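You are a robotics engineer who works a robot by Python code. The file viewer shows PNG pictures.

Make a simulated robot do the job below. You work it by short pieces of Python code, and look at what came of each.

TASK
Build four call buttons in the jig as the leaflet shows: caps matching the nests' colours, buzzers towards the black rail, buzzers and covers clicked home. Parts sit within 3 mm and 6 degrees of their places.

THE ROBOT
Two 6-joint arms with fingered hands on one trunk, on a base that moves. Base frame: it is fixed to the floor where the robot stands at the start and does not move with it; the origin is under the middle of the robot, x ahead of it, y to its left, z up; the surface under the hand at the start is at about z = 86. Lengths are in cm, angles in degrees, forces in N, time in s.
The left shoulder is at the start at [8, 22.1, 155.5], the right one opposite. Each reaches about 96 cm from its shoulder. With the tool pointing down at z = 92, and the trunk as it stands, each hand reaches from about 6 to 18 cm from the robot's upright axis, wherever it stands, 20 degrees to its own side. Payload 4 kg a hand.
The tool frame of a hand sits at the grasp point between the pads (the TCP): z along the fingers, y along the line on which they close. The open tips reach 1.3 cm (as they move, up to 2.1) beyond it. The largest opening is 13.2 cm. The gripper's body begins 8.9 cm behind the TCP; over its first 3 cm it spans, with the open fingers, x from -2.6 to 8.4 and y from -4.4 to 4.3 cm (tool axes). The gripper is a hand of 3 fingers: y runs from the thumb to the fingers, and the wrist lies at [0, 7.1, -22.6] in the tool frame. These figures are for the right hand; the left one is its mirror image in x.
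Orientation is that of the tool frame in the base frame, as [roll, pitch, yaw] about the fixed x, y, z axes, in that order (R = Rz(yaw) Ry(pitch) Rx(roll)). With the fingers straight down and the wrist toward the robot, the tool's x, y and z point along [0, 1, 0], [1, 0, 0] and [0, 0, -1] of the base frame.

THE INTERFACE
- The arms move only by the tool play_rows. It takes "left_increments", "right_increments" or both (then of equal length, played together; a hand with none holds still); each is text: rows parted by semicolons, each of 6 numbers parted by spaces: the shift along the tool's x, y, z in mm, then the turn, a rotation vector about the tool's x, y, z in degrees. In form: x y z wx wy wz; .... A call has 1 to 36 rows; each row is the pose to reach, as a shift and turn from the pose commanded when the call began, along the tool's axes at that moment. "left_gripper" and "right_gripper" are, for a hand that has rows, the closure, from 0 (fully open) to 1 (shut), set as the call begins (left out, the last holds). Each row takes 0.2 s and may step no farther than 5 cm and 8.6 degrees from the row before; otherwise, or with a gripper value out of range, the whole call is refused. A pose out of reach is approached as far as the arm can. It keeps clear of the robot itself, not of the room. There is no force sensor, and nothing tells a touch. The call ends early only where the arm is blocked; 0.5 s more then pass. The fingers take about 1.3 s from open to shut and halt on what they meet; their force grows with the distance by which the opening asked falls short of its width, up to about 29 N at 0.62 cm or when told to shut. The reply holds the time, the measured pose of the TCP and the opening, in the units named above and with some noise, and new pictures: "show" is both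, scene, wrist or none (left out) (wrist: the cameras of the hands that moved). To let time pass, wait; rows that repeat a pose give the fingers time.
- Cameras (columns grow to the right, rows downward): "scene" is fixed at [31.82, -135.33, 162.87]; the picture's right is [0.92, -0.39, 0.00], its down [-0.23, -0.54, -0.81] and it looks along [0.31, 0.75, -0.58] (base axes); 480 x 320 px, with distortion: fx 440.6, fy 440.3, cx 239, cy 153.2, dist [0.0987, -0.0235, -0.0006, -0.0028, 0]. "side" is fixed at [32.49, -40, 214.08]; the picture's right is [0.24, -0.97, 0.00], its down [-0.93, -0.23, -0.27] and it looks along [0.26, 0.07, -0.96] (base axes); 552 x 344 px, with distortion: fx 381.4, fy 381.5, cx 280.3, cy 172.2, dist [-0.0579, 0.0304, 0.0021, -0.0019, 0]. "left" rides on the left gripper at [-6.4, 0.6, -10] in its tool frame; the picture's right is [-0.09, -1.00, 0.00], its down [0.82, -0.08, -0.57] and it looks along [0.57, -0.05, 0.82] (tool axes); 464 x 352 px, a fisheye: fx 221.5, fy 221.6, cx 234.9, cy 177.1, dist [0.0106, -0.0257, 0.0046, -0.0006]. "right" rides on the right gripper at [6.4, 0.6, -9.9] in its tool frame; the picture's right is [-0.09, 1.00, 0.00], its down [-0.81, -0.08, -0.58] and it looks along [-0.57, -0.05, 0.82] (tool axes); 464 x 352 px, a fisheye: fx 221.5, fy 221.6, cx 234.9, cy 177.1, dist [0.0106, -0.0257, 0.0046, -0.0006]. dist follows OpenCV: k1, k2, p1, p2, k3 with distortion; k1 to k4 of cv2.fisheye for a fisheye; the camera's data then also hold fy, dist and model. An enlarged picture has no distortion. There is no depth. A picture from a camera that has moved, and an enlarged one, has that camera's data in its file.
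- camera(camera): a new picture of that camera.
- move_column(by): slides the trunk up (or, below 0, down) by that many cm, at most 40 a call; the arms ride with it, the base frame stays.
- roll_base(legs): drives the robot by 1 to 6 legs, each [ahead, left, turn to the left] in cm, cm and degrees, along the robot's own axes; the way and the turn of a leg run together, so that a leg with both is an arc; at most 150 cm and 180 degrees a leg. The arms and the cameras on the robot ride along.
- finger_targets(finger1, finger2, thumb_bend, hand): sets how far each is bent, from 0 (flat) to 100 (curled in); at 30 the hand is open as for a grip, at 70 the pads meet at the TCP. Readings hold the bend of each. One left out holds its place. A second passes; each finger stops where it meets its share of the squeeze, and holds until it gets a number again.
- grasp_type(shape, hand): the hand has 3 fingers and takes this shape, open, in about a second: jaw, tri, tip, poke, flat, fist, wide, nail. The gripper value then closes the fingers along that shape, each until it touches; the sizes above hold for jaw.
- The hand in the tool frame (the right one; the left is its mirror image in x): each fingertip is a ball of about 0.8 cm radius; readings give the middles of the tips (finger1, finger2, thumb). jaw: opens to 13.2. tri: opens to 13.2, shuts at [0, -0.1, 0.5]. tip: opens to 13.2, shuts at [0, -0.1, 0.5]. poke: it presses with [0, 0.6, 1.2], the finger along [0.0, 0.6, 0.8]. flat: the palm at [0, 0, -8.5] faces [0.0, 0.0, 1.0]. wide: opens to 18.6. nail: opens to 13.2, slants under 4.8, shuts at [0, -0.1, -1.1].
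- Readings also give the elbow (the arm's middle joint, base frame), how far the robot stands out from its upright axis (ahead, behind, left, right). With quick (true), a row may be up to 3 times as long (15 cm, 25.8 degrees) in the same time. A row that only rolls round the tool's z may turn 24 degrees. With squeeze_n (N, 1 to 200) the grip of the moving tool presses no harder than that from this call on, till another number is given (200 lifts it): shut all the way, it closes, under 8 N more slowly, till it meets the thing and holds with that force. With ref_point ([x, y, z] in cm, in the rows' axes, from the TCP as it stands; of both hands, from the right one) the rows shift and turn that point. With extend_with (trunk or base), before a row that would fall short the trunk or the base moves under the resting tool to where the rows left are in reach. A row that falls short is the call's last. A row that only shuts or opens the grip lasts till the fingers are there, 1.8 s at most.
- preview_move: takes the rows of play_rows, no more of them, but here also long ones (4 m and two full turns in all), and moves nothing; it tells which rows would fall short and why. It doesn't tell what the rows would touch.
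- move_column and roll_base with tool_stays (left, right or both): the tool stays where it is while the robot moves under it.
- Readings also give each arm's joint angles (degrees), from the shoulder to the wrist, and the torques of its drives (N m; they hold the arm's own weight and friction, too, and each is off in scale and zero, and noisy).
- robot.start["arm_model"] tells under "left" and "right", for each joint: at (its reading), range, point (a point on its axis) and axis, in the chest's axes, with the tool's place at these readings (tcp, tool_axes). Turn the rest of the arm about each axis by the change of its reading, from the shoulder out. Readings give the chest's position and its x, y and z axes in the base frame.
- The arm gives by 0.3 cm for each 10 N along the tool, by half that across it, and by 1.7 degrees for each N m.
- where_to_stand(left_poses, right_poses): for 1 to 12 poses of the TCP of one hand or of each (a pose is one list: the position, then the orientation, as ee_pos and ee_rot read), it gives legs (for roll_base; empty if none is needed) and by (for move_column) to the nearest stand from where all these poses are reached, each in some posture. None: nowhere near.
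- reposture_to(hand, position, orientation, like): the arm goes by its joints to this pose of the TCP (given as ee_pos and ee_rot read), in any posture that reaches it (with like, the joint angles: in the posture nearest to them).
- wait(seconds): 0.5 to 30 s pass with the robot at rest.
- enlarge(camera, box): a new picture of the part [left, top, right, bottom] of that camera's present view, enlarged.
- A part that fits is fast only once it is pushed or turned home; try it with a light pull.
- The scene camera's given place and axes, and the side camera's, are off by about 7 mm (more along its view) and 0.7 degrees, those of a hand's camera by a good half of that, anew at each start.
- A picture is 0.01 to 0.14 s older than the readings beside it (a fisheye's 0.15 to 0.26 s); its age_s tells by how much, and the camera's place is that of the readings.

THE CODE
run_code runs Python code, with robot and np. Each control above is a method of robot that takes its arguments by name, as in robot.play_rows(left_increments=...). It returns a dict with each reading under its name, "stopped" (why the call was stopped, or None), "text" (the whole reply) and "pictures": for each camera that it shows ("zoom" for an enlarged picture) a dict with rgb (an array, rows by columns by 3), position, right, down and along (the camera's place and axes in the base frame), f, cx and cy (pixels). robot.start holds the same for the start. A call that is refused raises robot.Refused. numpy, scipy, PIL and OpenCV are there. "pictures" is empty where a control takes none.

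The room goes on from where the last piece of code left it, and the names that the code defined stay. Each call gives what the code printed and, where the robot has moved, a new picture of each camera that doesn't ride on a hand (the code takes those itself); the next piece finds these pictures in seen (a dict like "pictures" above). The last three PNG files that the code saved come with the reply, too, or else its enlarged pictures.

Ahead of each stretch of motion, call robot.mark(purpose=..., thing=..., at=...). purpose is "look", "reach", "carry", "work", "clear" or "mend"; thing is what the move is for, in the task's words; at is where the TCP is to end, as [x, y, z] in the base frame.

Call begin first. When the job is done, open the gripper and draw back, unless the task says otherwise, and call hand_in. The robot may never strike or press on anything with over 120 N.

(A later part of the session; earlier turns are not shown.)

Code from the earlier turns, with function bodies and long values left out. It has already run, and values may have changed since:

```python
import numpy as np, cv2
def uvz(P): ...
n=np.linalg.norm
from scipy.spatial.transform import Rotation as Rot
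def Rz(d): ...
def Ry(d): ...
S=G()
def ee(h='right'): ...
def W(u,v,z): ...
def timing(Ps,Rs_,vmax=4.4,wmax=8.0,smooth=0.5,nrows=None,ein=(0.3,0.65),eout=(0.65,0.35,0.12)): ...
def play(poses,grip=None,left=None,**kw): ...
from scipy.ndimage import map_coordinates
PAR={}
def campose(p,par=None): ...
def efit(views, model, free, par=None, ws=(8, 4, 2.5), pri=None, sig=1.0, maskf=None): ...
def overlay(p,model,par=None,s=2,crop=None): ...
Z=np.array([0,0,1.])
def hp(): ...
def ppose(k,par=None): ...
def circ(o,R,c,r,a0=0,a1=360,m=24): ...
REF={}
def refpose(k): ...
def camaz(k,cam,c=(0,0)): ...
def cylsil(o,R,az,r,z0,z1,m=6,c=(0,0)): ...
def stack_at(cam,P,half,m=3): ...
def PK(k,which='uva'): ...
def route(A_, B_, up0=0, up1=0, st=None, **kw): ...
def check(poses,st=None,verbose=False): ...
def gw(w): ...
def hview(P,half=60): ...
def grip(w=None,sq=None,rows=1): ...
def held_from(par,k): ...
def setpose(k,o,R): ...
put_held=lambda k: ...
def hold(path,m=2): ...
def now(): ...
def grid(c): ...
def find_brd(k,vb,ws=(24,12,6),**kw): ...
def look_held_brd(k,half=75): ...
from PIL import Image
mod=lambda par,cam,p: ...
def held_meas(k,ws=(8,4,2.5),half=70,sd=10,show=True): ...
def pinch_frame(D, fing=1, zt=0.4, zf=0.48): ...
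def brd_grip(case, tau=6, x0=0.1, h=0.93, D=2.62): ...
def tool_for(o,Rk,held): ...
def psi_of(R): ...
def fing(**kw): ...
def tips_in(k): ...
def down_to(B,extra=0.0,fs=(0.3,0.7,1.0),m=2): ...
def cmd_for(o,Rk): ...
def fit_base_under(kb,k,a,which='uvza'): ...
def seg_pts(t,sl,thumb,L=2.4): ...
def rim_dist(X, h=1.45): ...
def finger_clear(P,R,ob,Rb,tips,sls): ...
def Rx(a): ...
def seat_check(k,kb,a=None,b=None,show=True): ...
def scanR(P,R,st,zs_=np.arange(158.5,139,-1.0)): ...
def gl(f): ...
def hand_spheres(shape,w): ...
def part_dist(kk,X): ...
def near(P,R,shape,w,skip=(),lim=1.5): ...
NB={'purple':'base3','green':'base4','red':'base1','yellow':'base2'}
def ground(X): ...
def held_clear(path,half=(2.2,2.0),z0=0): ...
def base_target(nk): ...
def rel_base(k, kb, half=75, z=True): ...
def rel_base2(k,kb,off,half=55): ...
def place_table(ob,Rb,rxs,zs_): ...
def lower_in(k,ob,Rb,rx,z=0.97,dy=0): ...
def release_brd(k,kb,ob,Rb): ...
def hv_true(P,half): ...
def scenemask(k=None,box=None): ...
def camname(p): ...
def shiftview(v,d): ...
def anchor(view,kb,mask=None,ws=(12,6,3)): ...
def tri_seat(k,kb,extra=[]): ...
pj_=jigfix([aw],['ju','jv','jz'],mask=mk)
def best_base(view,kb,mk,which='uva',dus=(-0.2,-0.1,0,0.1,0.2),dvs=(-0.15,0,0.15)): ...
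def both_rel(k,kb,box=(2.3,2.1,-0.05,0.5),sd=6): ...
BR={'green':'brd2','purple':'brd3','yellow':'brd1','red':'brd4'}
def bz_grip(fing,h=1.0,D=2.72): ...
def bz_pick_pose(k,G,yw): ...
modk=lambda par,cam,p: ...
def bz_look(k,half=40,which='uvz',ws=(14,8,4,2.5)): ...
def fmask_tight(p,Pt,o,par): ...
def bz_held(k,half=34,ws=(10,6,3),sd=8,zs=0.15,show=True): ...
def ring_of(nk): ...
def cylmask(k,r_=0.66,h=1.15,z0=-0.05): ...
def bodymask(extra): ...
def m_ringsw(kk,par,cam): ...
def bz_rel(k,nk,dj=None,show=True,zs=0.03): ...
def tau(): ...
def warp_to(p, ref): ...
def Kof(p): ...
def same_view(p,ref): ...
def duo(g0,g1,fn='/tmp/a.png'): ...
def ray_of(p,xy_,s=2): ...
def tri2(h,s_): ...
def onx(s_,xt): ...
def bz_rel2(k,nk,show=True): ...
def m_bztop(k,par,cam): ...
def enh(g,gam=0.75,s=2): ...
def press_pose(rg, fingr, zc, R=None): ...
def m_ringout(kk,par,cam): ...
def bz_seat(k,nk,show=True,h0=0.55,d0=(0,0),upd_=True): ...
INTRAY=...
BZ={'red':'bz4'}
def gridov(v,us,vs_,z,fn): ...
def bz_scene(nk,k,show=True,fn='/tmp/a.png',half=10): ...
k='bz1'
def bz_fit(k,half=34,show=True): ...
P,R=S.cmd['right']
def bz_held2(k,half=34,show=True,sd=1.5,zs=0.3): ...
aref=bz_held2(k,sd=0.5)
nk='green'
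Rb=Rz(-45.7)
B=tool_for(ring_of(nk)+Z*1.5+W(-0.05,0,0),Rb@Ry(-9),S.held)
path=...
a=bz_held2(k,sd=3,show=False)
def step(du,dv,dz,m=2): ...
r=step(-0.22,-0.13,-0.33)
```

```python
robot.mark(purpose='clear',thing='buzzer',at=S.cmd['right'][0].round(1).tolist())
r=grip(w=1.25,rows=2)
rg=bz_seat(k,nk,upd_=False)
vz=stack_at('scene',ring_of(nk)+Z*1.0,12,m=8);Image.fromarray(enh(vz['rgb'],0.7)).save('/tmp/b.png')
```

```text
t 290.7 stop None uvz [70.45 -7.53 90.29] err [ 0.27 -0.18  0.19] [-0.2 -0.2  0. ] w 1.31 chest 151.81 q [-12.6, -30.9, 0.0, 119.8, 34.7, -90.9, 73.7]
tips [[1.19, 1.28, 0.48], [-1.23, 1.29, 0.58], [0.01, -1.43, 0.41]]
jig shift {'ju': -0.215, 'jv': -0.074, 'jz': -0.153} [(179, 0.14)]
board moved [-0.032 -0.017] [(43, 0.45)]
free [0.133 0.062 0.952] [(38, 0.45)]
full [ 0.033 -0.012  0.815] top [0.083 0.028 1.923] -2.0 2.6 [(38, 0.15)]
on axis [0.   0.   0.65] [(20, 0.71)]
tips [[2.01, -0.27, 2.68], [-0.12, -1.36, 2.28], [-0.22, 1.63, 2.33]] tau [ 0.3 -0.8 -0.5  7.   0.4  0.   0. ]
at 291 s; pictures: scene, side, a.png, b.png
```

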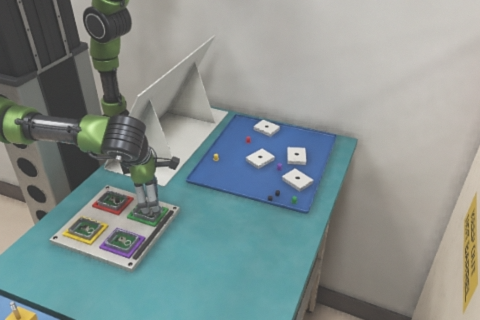

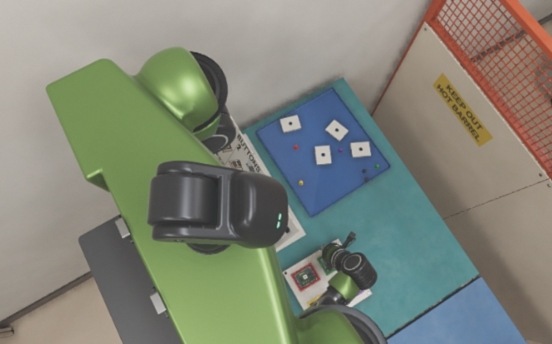

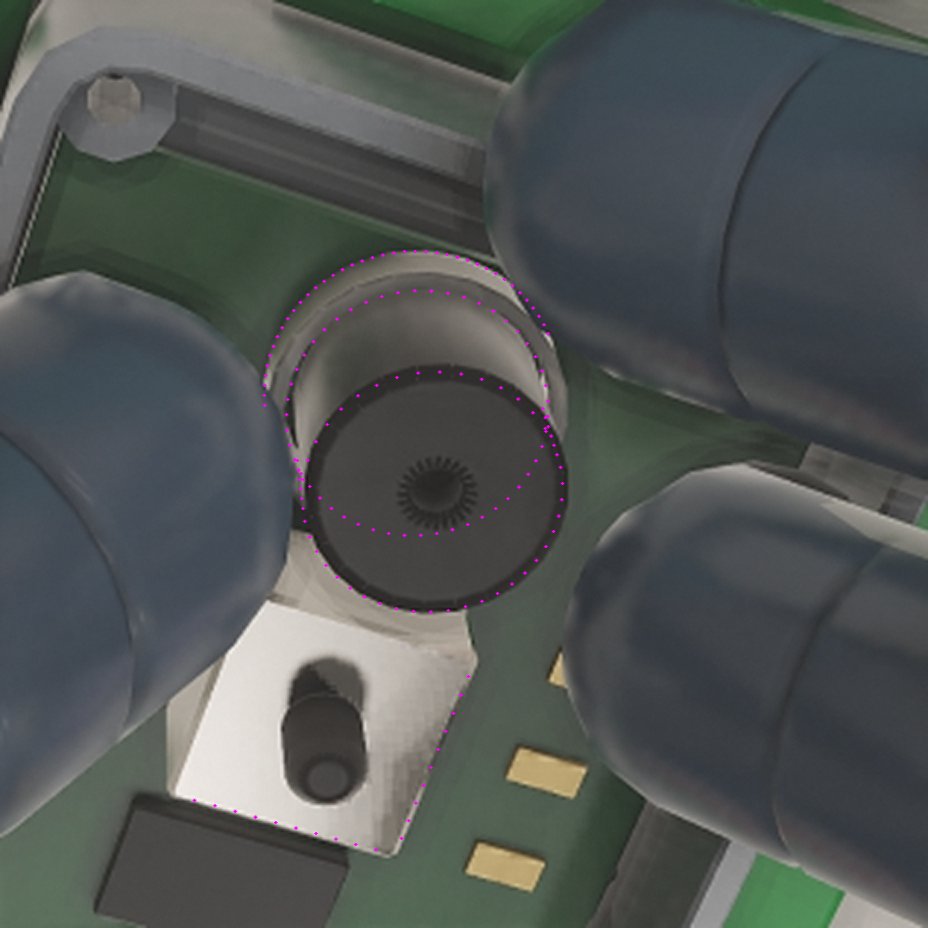

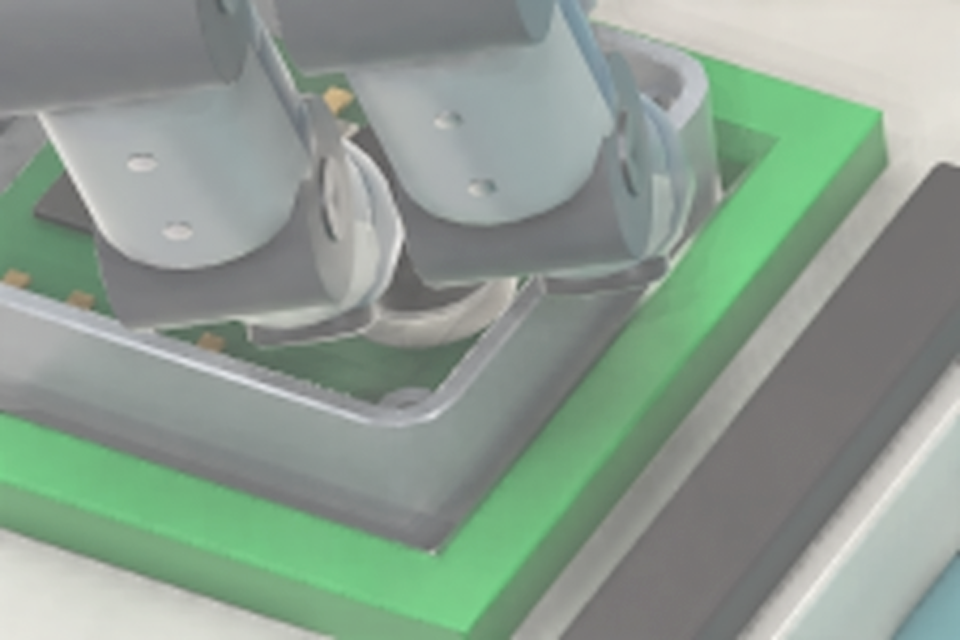

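```python
def press_pose(rg,fingr,zc):
    Rt=hp()[1];s=1 if fingr==1 else -1;mid=np.array([s*1.5,0.5,0.45])
    return (rg+Z*zc-Rt@mid,S.cmd['right'][1])
def bz_press(rg,fingr,z1=1.75):
    A_=press_pose(rg,fingr,3.0);Bp=press_pose(rg,fingr,z1);P,R=S.cmd['right'];dl=A_[0]-P;print(uvz(dl).round(2))
    robot.mark(purpose='work',thing='buzzer',at=Bp[0].round(1).tolist())
    play([(P+dl*np.array([.05,.05,.6]),R),(P+dl*np.array([.3,.3,1.05]),R)])
    path=[(P+dl*np.array([.75,.75,1.05]),R),A_]+[(A_[0]+(Bp[0]-A_[0])*f,R) for f in (0.25,0.5,0.75,1.0)]
    r=play(hold(path,1),grip=1.0,squeeze_n=200);print(tau(),r['right_fingertips']);return r
P_rel=S.cmd['right'];rg_g=rg
r=bz_press(rg,2)
Pm,Rm=ee();print([(Rb.T@(Pm+Rm@np.array(t)-ring_of(nk))).round(2).tolist() for t in r['right_fingertips']])
vz=stack_at('scene',ring_of(nk)+Z*1.5,12,m=8);Image.fromarray(enh(vz['rgb'],0.7)).save('/tmp/b.png')
```

```text
[0.72 0.77 0.7 ]
t 291.7 stop None uvz [70.46 -7.2  90.86] err [0.2  0.03 0.02] [-0.2 -0.2  0. ] w 1.37 chest 151.81 q [-13.4, -30.8, 0.0, 120.7, 34.8, -91.4, 75.0]
t 293.6 stop None uvz [71.13 -6.69 89.89] err [ 0.29 -0.1   0.33] [-0.   0.1  0.3] w 0.0 chest 151.89 q [-14.7, -29.3, 0.0, 118.5, 34.7, -90.3, 75.7]
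[ 0.5 -2.  -0.6  4.  -0.1  0.1 -0. ] [[1.29, 0.04, 0.29], [-1.18, -0.36, -0.01], [-0.04, 0.05, -0.13]]
[[2.28, 1.71, 2.38], [-0.13, 0.97, 2.33], [1.04, 1.12, 2.63]]
at 294 s; pictures: scene, side, b.png
```

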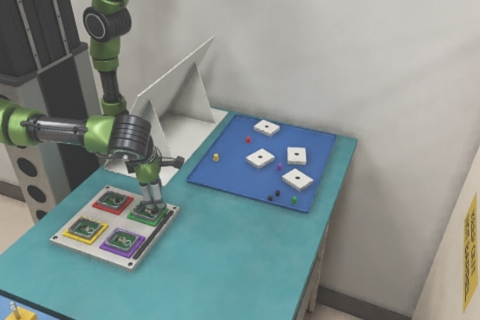

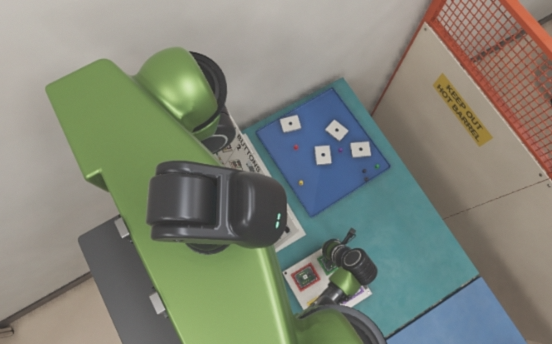

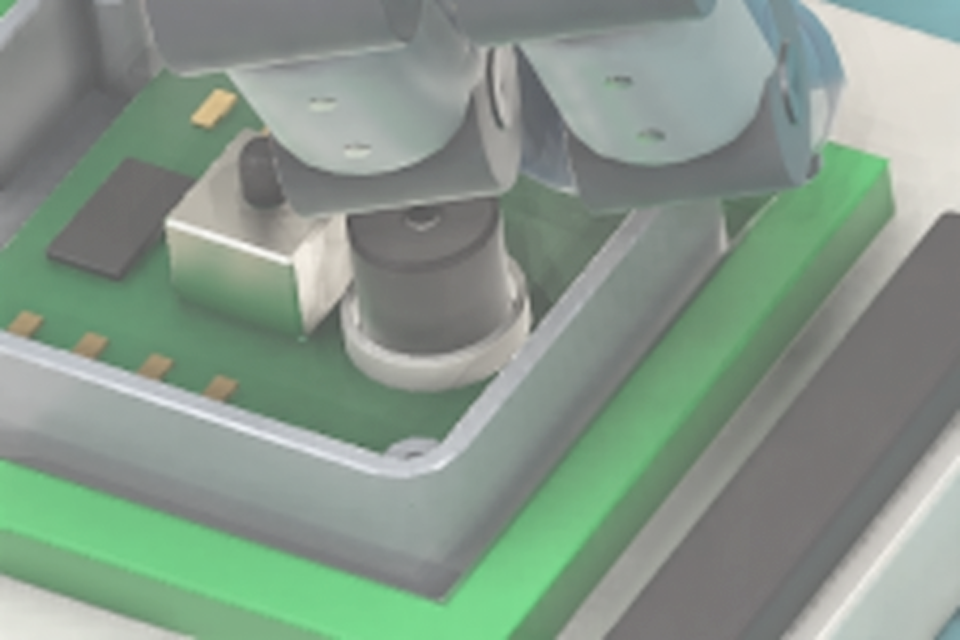

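```python
def bz_scene2(nk,k,fn='/tmp/a.png',half=8,far=True):
    kr=BR[nk];vs=stack_at('scene',ring_of(nk)+Z*1.1,half,m=10)
    P0_=dict(PAR);P0_[kr+'_z']=87.75
    def mring(par,cam,p):
        o,R=ppose(kr,par);o0,R0_=refpose(kr);d=R0_.T@(cam-o0);azr=np.degrees(np.arctan2(d[1],d[0]))
        P,T=circ(o,R,(par['rx'],0,par['pt']),par['ro'],azr-70,azr+25,24);E=[(P,T,'grey',5,-np.cross(T,Z))]
        P,T=circ(o,R,(par['rx'],0,par['rh']),par['ri'],azr-60,azr+60,24);E.append((P,T,'lum',8,np.cross(T,Z)));return E
    REF[kr]=ppose(kr,P0_);pb,_=efit([vs],mring,PK(kr,'uv'),par=P0_,ws=(18,10,5))
    print(nk,'ring',[round(pb[kr+'_'+x]-P0_[kr+'_'+x],3) for x in 'uv'],efit.info)
    obr,Rbr=ppose(kr,pb);rg=obr+Rbr@np.array([1.46,0,-0.36])
    # sound hole: dark blob in the top
    o_,Rc=campose(vs);c=pj_(o_,Rc,vs,(rg+Z*1.72)[None])[0];g=cv2.GaussianBlur(cv2.cvtColor(vs['rgb'],cv2.COLOR_RGB2GRAY).astype(float),(0,0),1.5)
    up=pj_(o_,Rc,vs,(rg+Z*2.72)[None])[0]-c;ts=np.linspace(-0.7,0.7,141)
    prof=np.mean([map_coordinates(g,[(c[1]+up[1]*ts),(c[0]+up[0]*ts)+dx],order=1) for dx in (-2,0,2)],0)
    im=overlay(dict(vs,rgb=enh(vs['rgb'],0.7,1)),lambda p_,cam,p:mring(p_,cam,p)+[circ(rg,Rb,(0,0,1.67),0.6,m=30)],pb,2);REF.pop(kr)
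    Image.fromarray(im).save(fn);return ts,prof
from scipy.ndimage import map_coordinates
ts,p_g=bz_scene2('green','bz1');_,p_r=bz_scene2('red','bz4','/tmp/b.png')
import matplotlib;matplotlib.use('Agg');import matplotlib.pyplot as plt
plt.figure(figsize=(8,4));plt.plot(ts,p_g,'g',ts,p_r,'r');plt.grid();plt.savefig('/tmp/c.png');plt.close()
```

```text
green ring [np.float64(0.027), np.float64(0.082)] [(43, 0.13)]
red ring [np.float64(0.022), np.float64(0.014)] [(45, 0.14)]
Traceback (most recent call last):
  File "code215", line 19, in <module>
    import matplotlib;matplotlib.use('Agg');import matplotlib.pyplot as plt
    ^^^^^^^^^^^^^^^^^
ModuleNotFoundError: No module named 'matplotlib'
at 294 s; pictures: a.png, b.png
```

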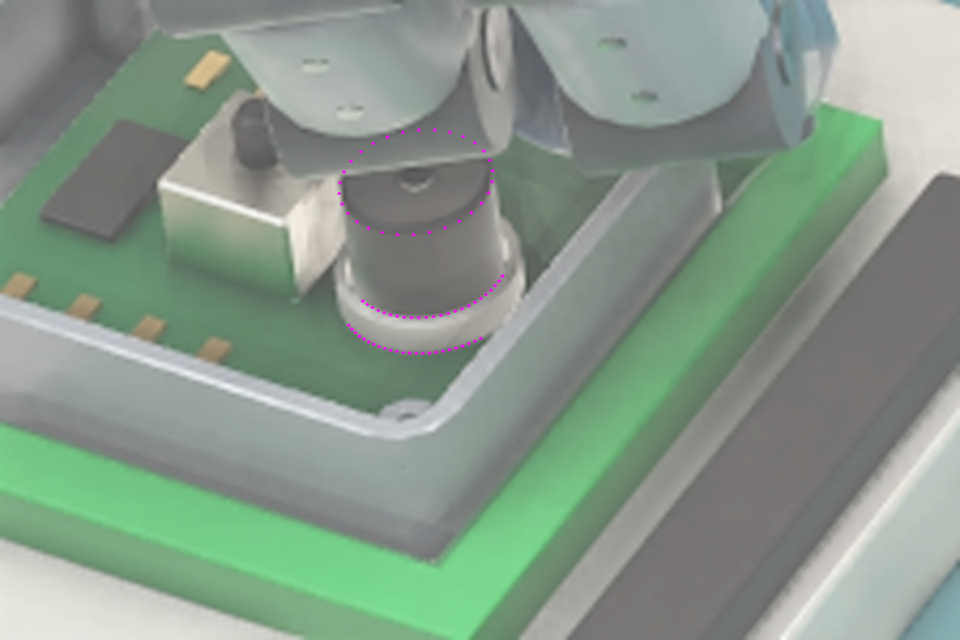

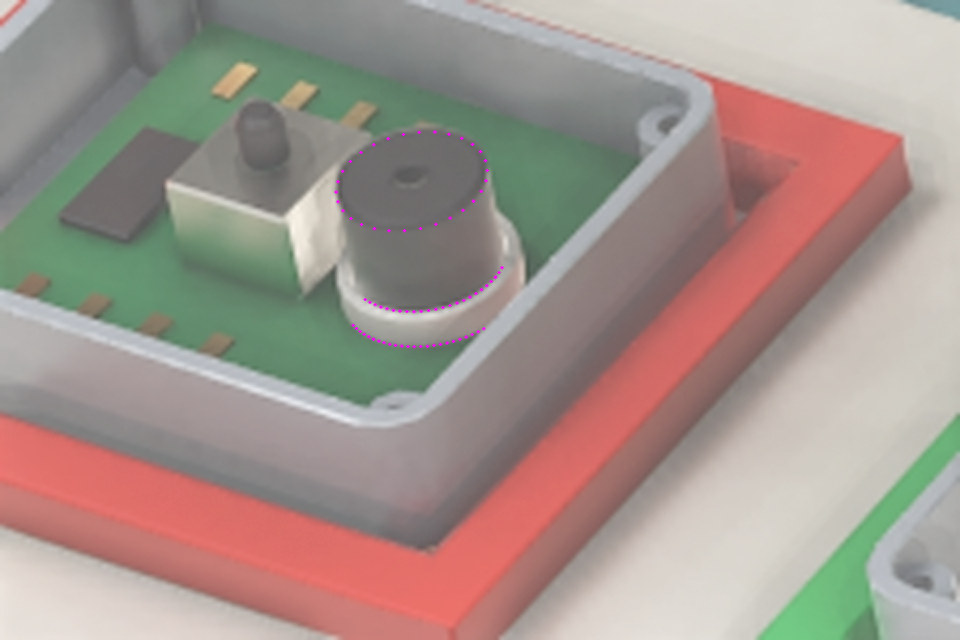

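```python
P,R=S.cmd['right']
r=play(hold([(P-Z*0.3,R),(P-Z*0.6,R)],1));print(tau(),r['right_fingertips'])
Pm,Rm=ee();print([(Rb.T@(Pm+Rm@np.array(t)-ring_of(nk))).round(2).tolist() for t in r['right_fingertips']])
_=bz_scene2('green','bz1',half=10)
Image.fromarray(enh(hview(ring_of(nk)+Z*1.5,60)['rgb'])).save('/tmp/b.png')
```

```text
t 294.6 stop None uvz [70.9  -6.59 89.64] err [0.2  0.14 0.68] [-0.3 -0.4  0.1] w 0.0 chest 151.84 q [-15.0, -29.5, 0.0, 117.9, 34.8, -89.1, 75.3]
[ 0.2 -3.1 -0.4  1.9 -0.7  0.2  0. ] [[1.18, 0.0, 0.14], [-1.2, -0.51, -0.03], [0.0, 0.27, -0.22]]
[[1.91, 1.8, 2.27], [-0.45, 1.21, 2.07], [0.92, 1.05, 2.49]]
green ring [np.float64(0.087), np.float64(-0.116)] [(38, 0.12)]
at 295 s; pictures: scene, side, a.png, b.png
```

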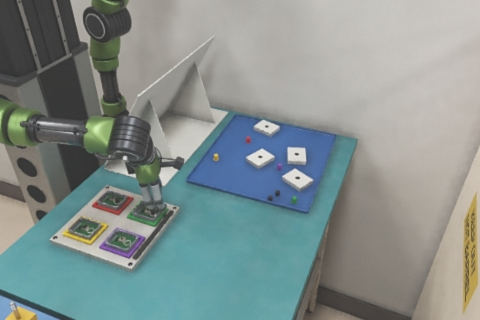

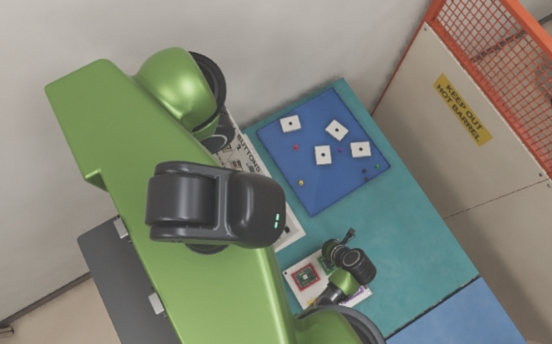

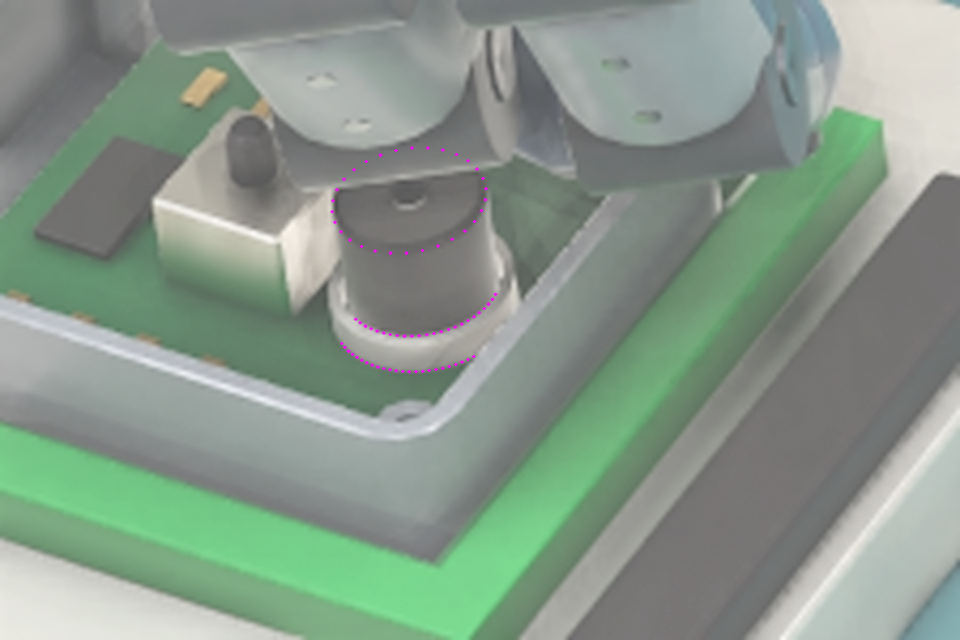

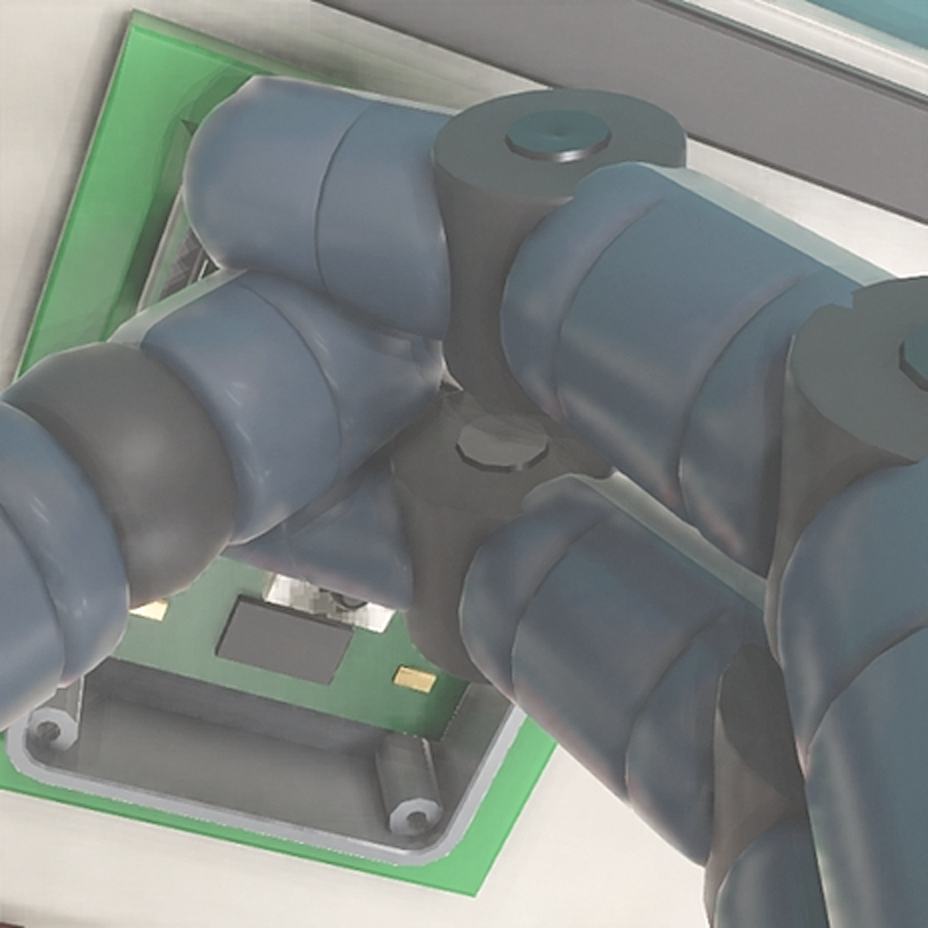

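```python
PAR['brd2_v']-=0.2;PAR['brd2_u']+=0.03
P,R=S.cmd['right']
def pinch_pose(rg,fingr,zc,w=0.6):
    Rt=hp()[1];mid=np.array([0.6 if fingr==1 else -0.6,-0.05,0.45]);return (rg+Z*zc-Rt@mid,S.cmd['right'][1])
rg=rg_g+W(0.03,-0.2,0);A_=pinch_pose(rg,2,3.05);dl=A_[0]-P;print(uvz(dl).round(2))
robot.mark(purpose='reach',thing='buzzer',at=pinch_pose(rg,2,2.1)[0].round(1).tolist())
play([(P+dl*np.array([0,0,.4]),R),(P+dl*np.array([.1,.1,.8]),R),(P+dl*np.array([.4,.4,1]),R)])
r=play(hold([(P+dl*np.array([.8,.8,1]),R),A_]),grip=gw(0.95));print(r['right_fingertips'])
rg=bz_seat(k,nk)
```

```text
[-0.53 -1.09  1.85]
t 295.8 stop None uvz [70.82 -7.   91.01] err [0.32 0.06 0.21] [-0.  -0.1  0. ] w 0.0 chest 151.96 q [-13.7, -30.2, 0.0, 120.5, 34.8, -91.6, 75.5]
t 297.1 stop None uvz [70.51 -7.71 90.98] err [0.29 0.01 0.18] [-0.1 -0.2  0.1] w 1.07 chest 151.96 q [-11.9, -30.9, 0.0, 120.9, 34.7, -92.3, 73.7]
[[1.23, 1.25, 0.51], [-1.18, 1.21, 0.46], [0.04, -1.38, 0.4]]
jig shift {'ju': -0.163, 'jv': -0.195, 'jz': -0.097} [(158, 0.1)]
board moved [0.041 0.035] [(24, 0.16)]
free [-0.112 -0.09   0.188] [(15, 0.24)]
full [-0.152 -0.08   0.521] top [-0.023 -0.028  1.623] -2.7 6.7 [(14, 0.18)]
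on axis [0.    0.    0.538] [(14, 0.39)]
tips [[2.07, -0.28, 3.3], [-0.09, -1.32, 3.04], [-0.14, 1.55, 2.99]] tau [ 0.2 -1.  -0.5  6.8  0.4  0.   0. ]
at 297 s; pictures: scene, side, a.png
```

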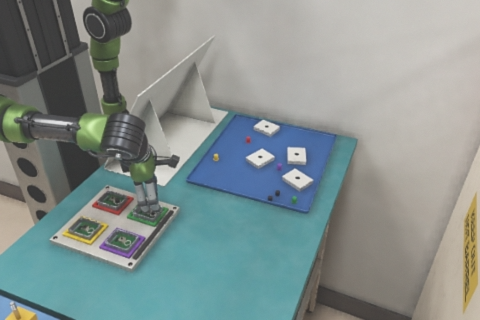

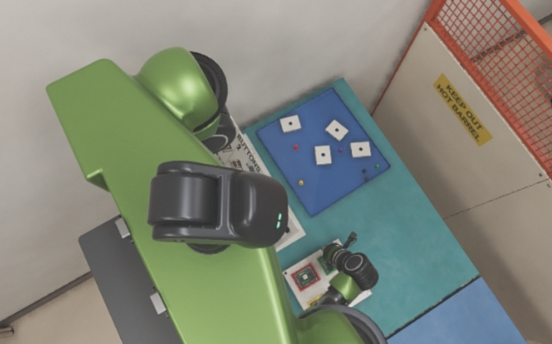

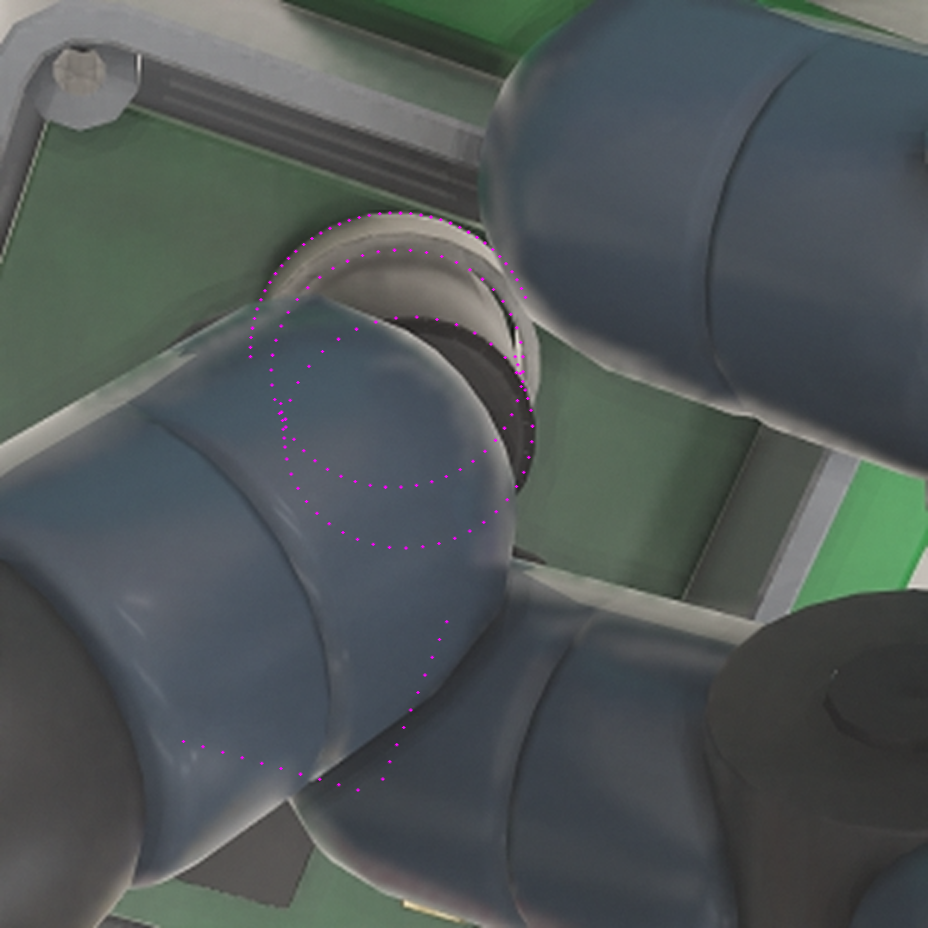

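```python
az=hview(ring_of(nk)+Z*1.5,60);print(az['age_s']);Image.fromarray(enh(az['rgb'])).save('/tmp/a.png')
vz=stack_at('scene',ring_of(nk)+Z*2.5,16,m=6);Image.fromarray(enh(vz['rgb'],0.7)).save('/tmp/b.png')
print(S.r['right_bend'],S.r['text'])
```

```text
0.248
[67.0, 68.0, 67.0] time_s: 297.1
left_ee_pos: [39.94, 3.04, 60.88]
left_ee_rot: [177.7, 0.0, 36.4]
left_width: 13.2
left_shape: jaw
left_bend: [30.0, 30.0, 30.0]
left_fingertips: [[-1.17, 7.3, 0.47], [1.24, 7.43, 0.49], [0.02, -7.46, 0.44]]
left_joint angles: [-7.8, -31.4, 0.0, 30.6, -0.2, -37.0, 0.0]
left_joint torques: [0.0, -6.67, -0.35, -2.57, 0.08, -0.4, 0.05]
left_elbow: [46.12, -5.28, 117.73]
right_ee_pos: [43.73, -55.85, 90.98]
right_ee_rot: [174.1, -7.4, -19.0]
right_width: 1.07
right_shape: jaw
right_bend: [67.0, 68.0, 67.0]
right_fingertips: [[1.23, 1.25, 0.51], [-1.18, 1.21, 0.46], [0.04, -1.38, 0.4]]
right_joint angles: [-11.9, -30.9, 0.0, 120.9, 34.7, -92.3, 73.7]
right_joint torques: [0.22, -0.97, -0.49, 6.76, 0.37, 0.04, 0.02]
right_elbow: [10.97, -40.35, 117.62]
right joints allow a turn about the tool's z of: [70.0, -40.0]
trunk travel left (down, up): [-77.1, 6.9]
robot x, y, heading: [34.38, -28.41, -45.5]
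stands out: [33.0, 29.0, 30.2, 31.3]
chest position: [34.45, -27.95, 151.96]
chest axes: [[0.6995, -0.7147, 0.0005], [0.7147, 0.6995, -0.0001], [-0.0003, 0.0005, 1.0]]
at 297 s; pictures: a.png, b.png
```

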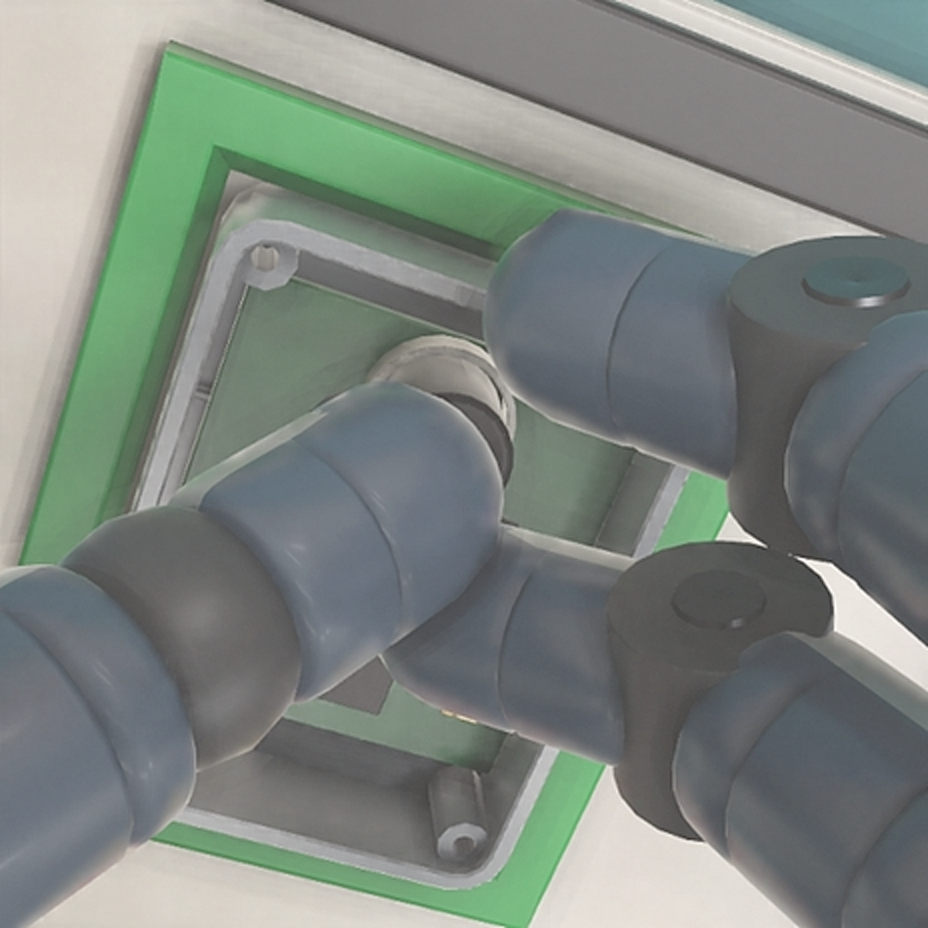

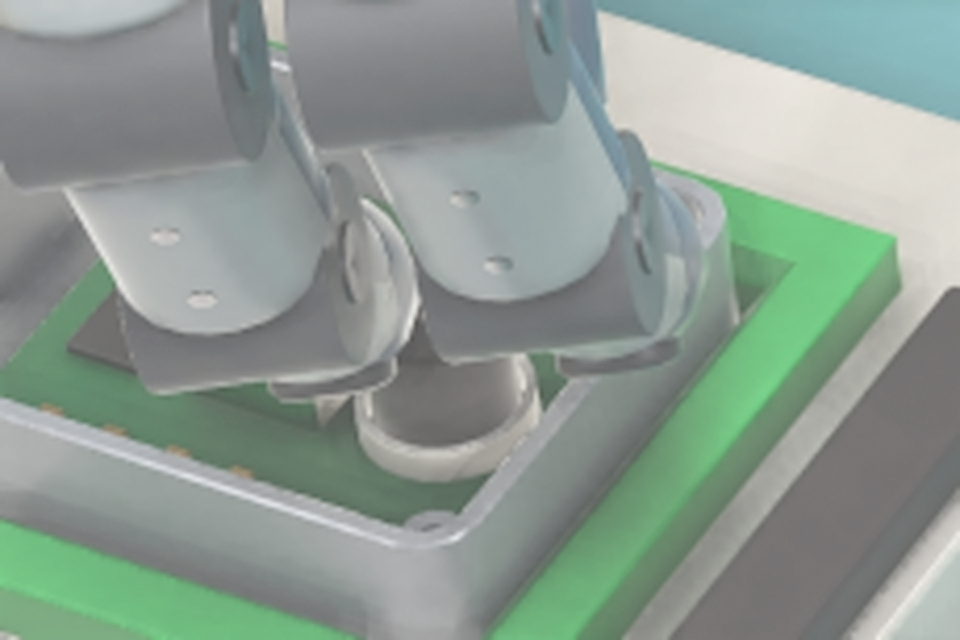

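```python
P,R=S.cmd['right'];dl=W(0.11,-0.08,-1.0)
r=play(hold([(P+dl*np.array([.8,.8,.4]),R),(P+dl*np.array([1,1,.8]),R),(P+dl,R)],1));print(tau())
robot.mark(purpose='work',thing='buzzer',at=(P+dl+Z*0.3).round(1).tolist())
r=grip(w=0.15,sq=4);print(tau())
s0=stack_at('scene',ring_of(nk)+Z*1.0,14,m=6);h0_=hview(ring_of(nk)+Z*1.0,45)
r=step(0,0,0.5);print(tau(),r['right_fingertips'])
s1=stack_at('scene',ring_of(nk)+Z*1.0,14,m=6);h1_=hview(ring_of(nk)+Z*1.0,45)
Image.fromarray(np.r_[enh(s0['rgb'],0.7),enh(s1['rgb'],0.7)]).save('/tmp/b.png')
Image.fromarray(np.c_[h0_['rgb'].transpose(2,0,1),same_view(h1_,h0_).transpose(2,0,1)].transpose(1,2,0)).save('/tmp/a.png')
```

```text
t 298.1 stop None uvz [70.71 -7.83 89.88] err [ 0.32 -0.08  0.08] [-0.1 -0.2  0.1] w 1.08 chest 151.97 q [-11.3, -30.5, 0.0, 119.0, 34.6, -91.4, 72.5]
[ 0.  -1.9 -0.4  5.8  0.2  0.   0.1]
t 298.9 stop None uvz [70.66 -7.81 89.92] err [ 0.3  -0.04  0.12] [-0.  -0.1  0. ] w 0.27 chest 151.96 q [-11.4, -30.5, 0.0, 118.9, 34.7, -91.3, 72.5]
tips [[1.18, 0.6, 0.54], [-1.15, 1.01, 0.57], [0.02, -1.12, 0.39]]
[ 0.4 -1.3 -0.5  6.1  0.   0.1  0.1]
t 299.9 stop None uvz [70.56 -7.89 90.45] err [ 0.18 -0.02  0.15] [-0.2 -0.2  0.1] w 0.03 chest 151.96 q [-11.3, -30.7, 0.0, 119.9, 34.7, -91.9, 72.8]
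[ 0.3 -1.2 -0.4  7.   0.4  0.   0. ] [[1.24, 0.67, 0.39], [-1.25, 0.55, 0.31], [-0.08, -0.66, 0.28]]
at 300 s; pictures: scene, side, b.png, a.png
```

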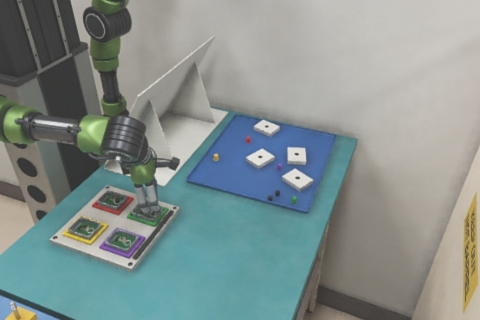

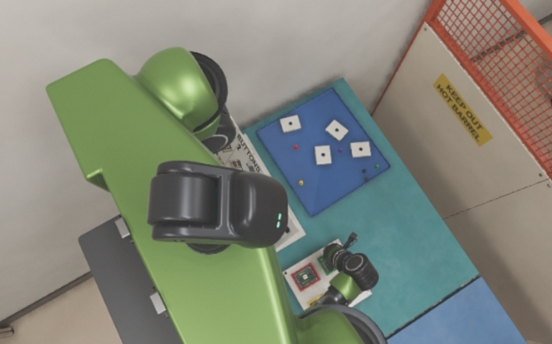

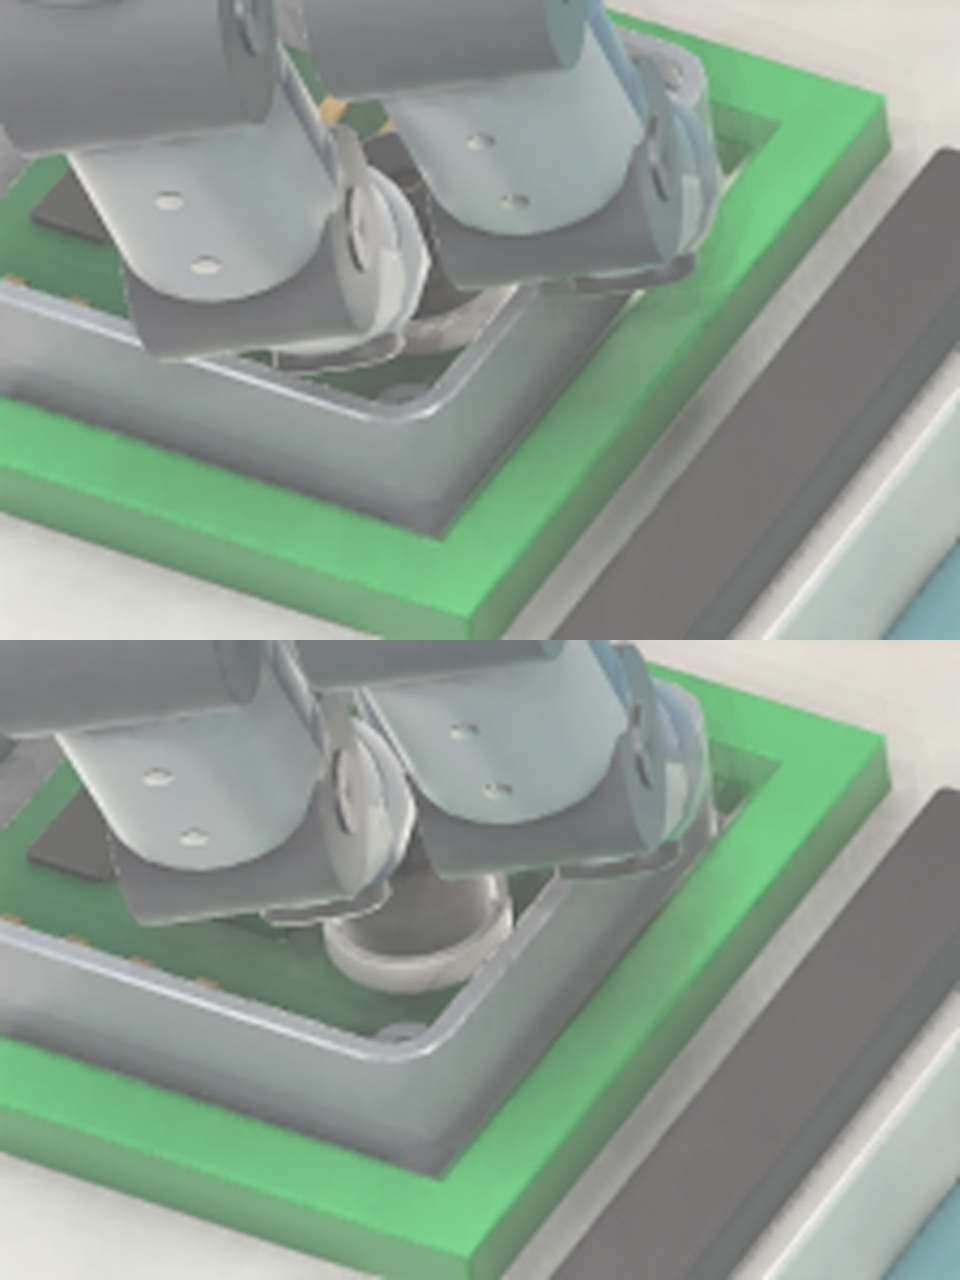

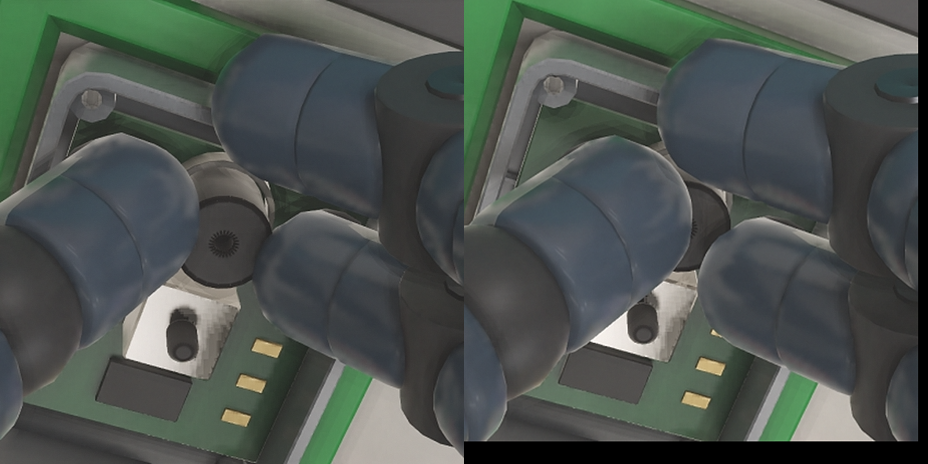

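```python
P,R=S.cmd['right'];dl=W(0.03,0.03,-1.25)
robot.mark(purpose='work',thing='buzzer',at=(P+dl).round(1).tolist())
r=play(hold([(P+dl*f,R) for f in (0.25,0.5,0.75,1.0)],1),squeeze_n=200);print(tau(),r['right_fingertips'])
Pm,Rm=ee();print([(Rb.T@(Pm+Rm@np.array(t)-ring_of(nk))).round(2).tolist() for t in r['right_fingertips']])
Image.fromarray(enh(stack_at('scene',ring_of(nk)+Z*1.5,12,m=6)['rgb'],0.7)).save('/tmp/a.png')
Image.fromarray(enh(hview(ring_of(nk)+Z*1.5,50)['rgb'])).save('/tmp/b.png')
```

```text
t 301.5 stop None uvz [70.71 -7.76 90.2 ] err [ 0.33 -0.04  1.15] [-0.2  0.1 -0.1] w 0.27 chest 151.85 q [-11.6, -30.3, 0.0, 119.1, 34.6, -91.6, 73.1]
[ 0.5 -4.5 -0.4 -1.7 -1.5  0.1  0.1] [[1.24, 0.13, 0.19], [-1.23, 0.81, 0.43], [0.01, -0.61, 0.27]]
[[1.77, 0.7, 2.79], [-0.09, -1.02, 2.32], [0.37, 0.81, 2.48]]
at 302 s; pictures: scene, side, a.png, b.png
```

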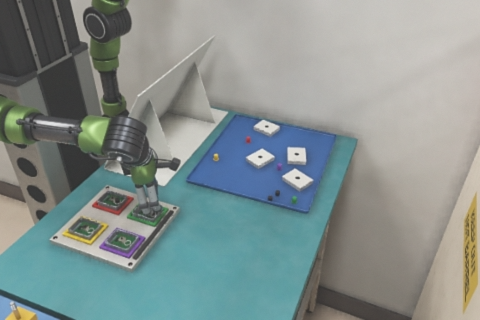

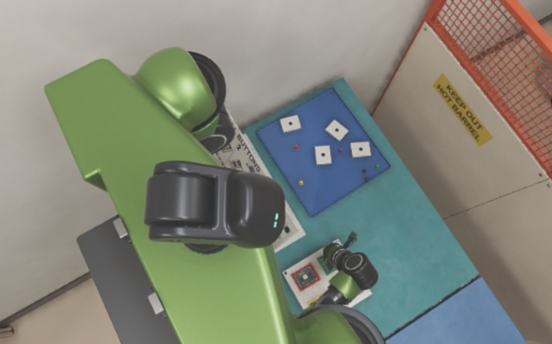

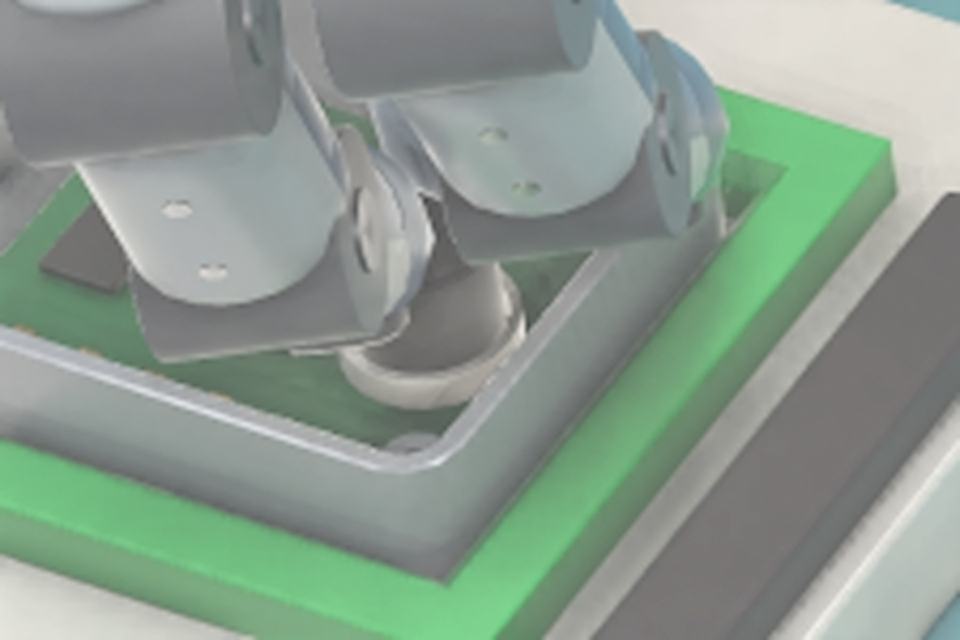

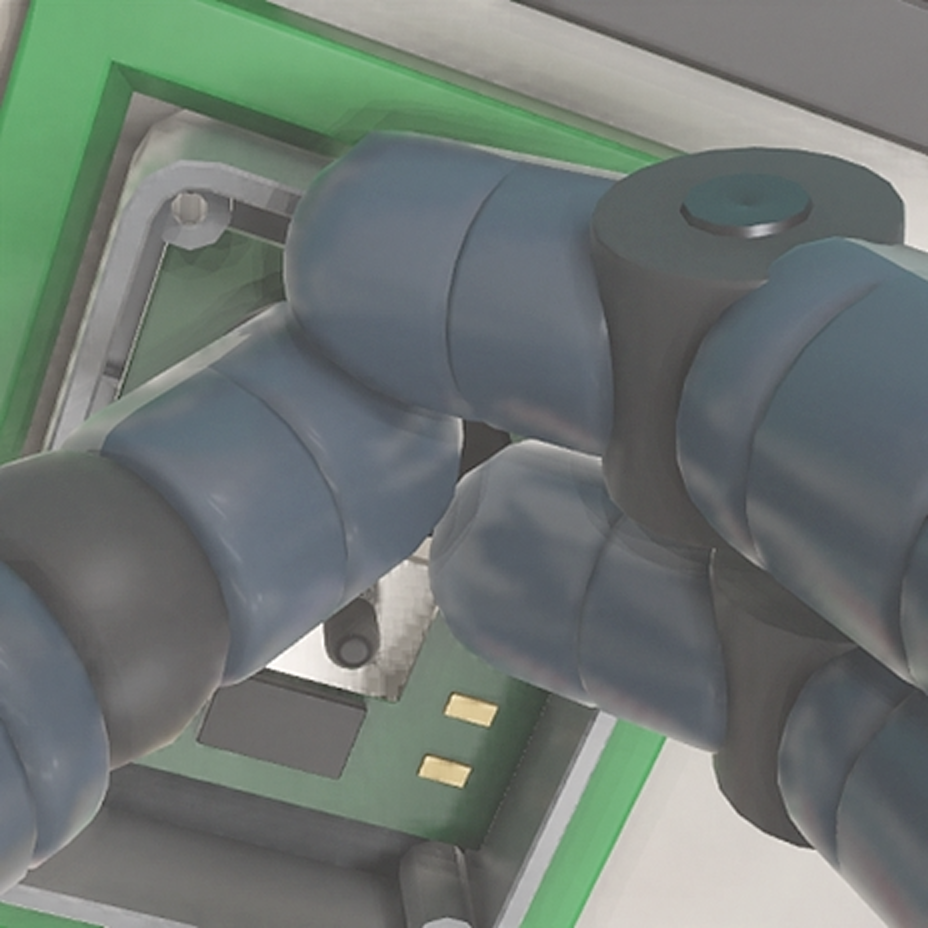

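```python
BZ['green']='bz1';setpose('bz1',ring_of('green')+Z*0.55,Rz(-45.7))
k='bz3';PAR['bz3_z']=86.5;PAR['bz3_u']-=0.15;PAR['bz3_v']-=0.15;PAR['bz3_a']=0
Bk=bz_pick_pose(k,bz_grip(1),-85);Hv=(Bk[0]+Z*1.5,Bk[1])
P,R=S.cmd['right'];A0=(P+Z*1.3,R)
path=[(P+Z*0.6,R),A0]+timing(*route(A0,Hv,1.8,1.5,zmin=90.6),vmax=4.2,ein=(0.35,0.7))
Q=check(path);print(near(*Hv,'jaw',1.4,(k,)),near(*Bk,'jaw',1.4,(k,)))
robot.mark(purpose='reach',thing='buzzer',at=Bk[0].round(1).tolist())
r=play(path[:2]);r=play(hold(path[2:]),grip=gw(1.4));a=bz_fit(k,half=45)
_=bz_scene2('green','bz1','/tmp/b.png')
```

```text
14 rows; leaflet 8.7 wall 30.8 self 5.8 jmargin 3.6 J4min 61 low 87.0 tilt 9 dq 9
{} {'bz2': 1.46}
t 302.6 stop None uvz [70.54 -7.89 90.5 ] err [ 0.12 -0.01  0.15] [-0.   0.2 -0.1] w 0.0 chest 151.87 q [-11.5, -30.5, 0.0, 120.1, 34.6, -92.3, 73.5]
t 306.2 stop None uvz [93.62  9.   89.41] err [ 0.14 -0.04 -0.03] [-0.3  0.1  0.3] w 1.46 chest 151.86 q [-26.3, 24.2, 0.0, 60.7, 29.2, -109.5, 50.9]
bz3_u=93.653(-0.079) bz3_v=9.424(-0.067) [(31, 0.8)]
bz3_u=93.619(-0.034) bz3_v=9.346(-0.078) bz3_z=86.319(-0.181) [(30, 0.46)]
tips [[1.77, 0.2, 2.65], [0.81, -2.11, 2.74], [-1.55, 0.21, 2.68]] in tool [ 0.36 -0.16  3.2 ] z err 0.06
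green ring [np.float64(0.259), np.float64(-0.449)] [(11, 0.4)]
at 306 s; pictures: scene, side, a.png, b.png
```

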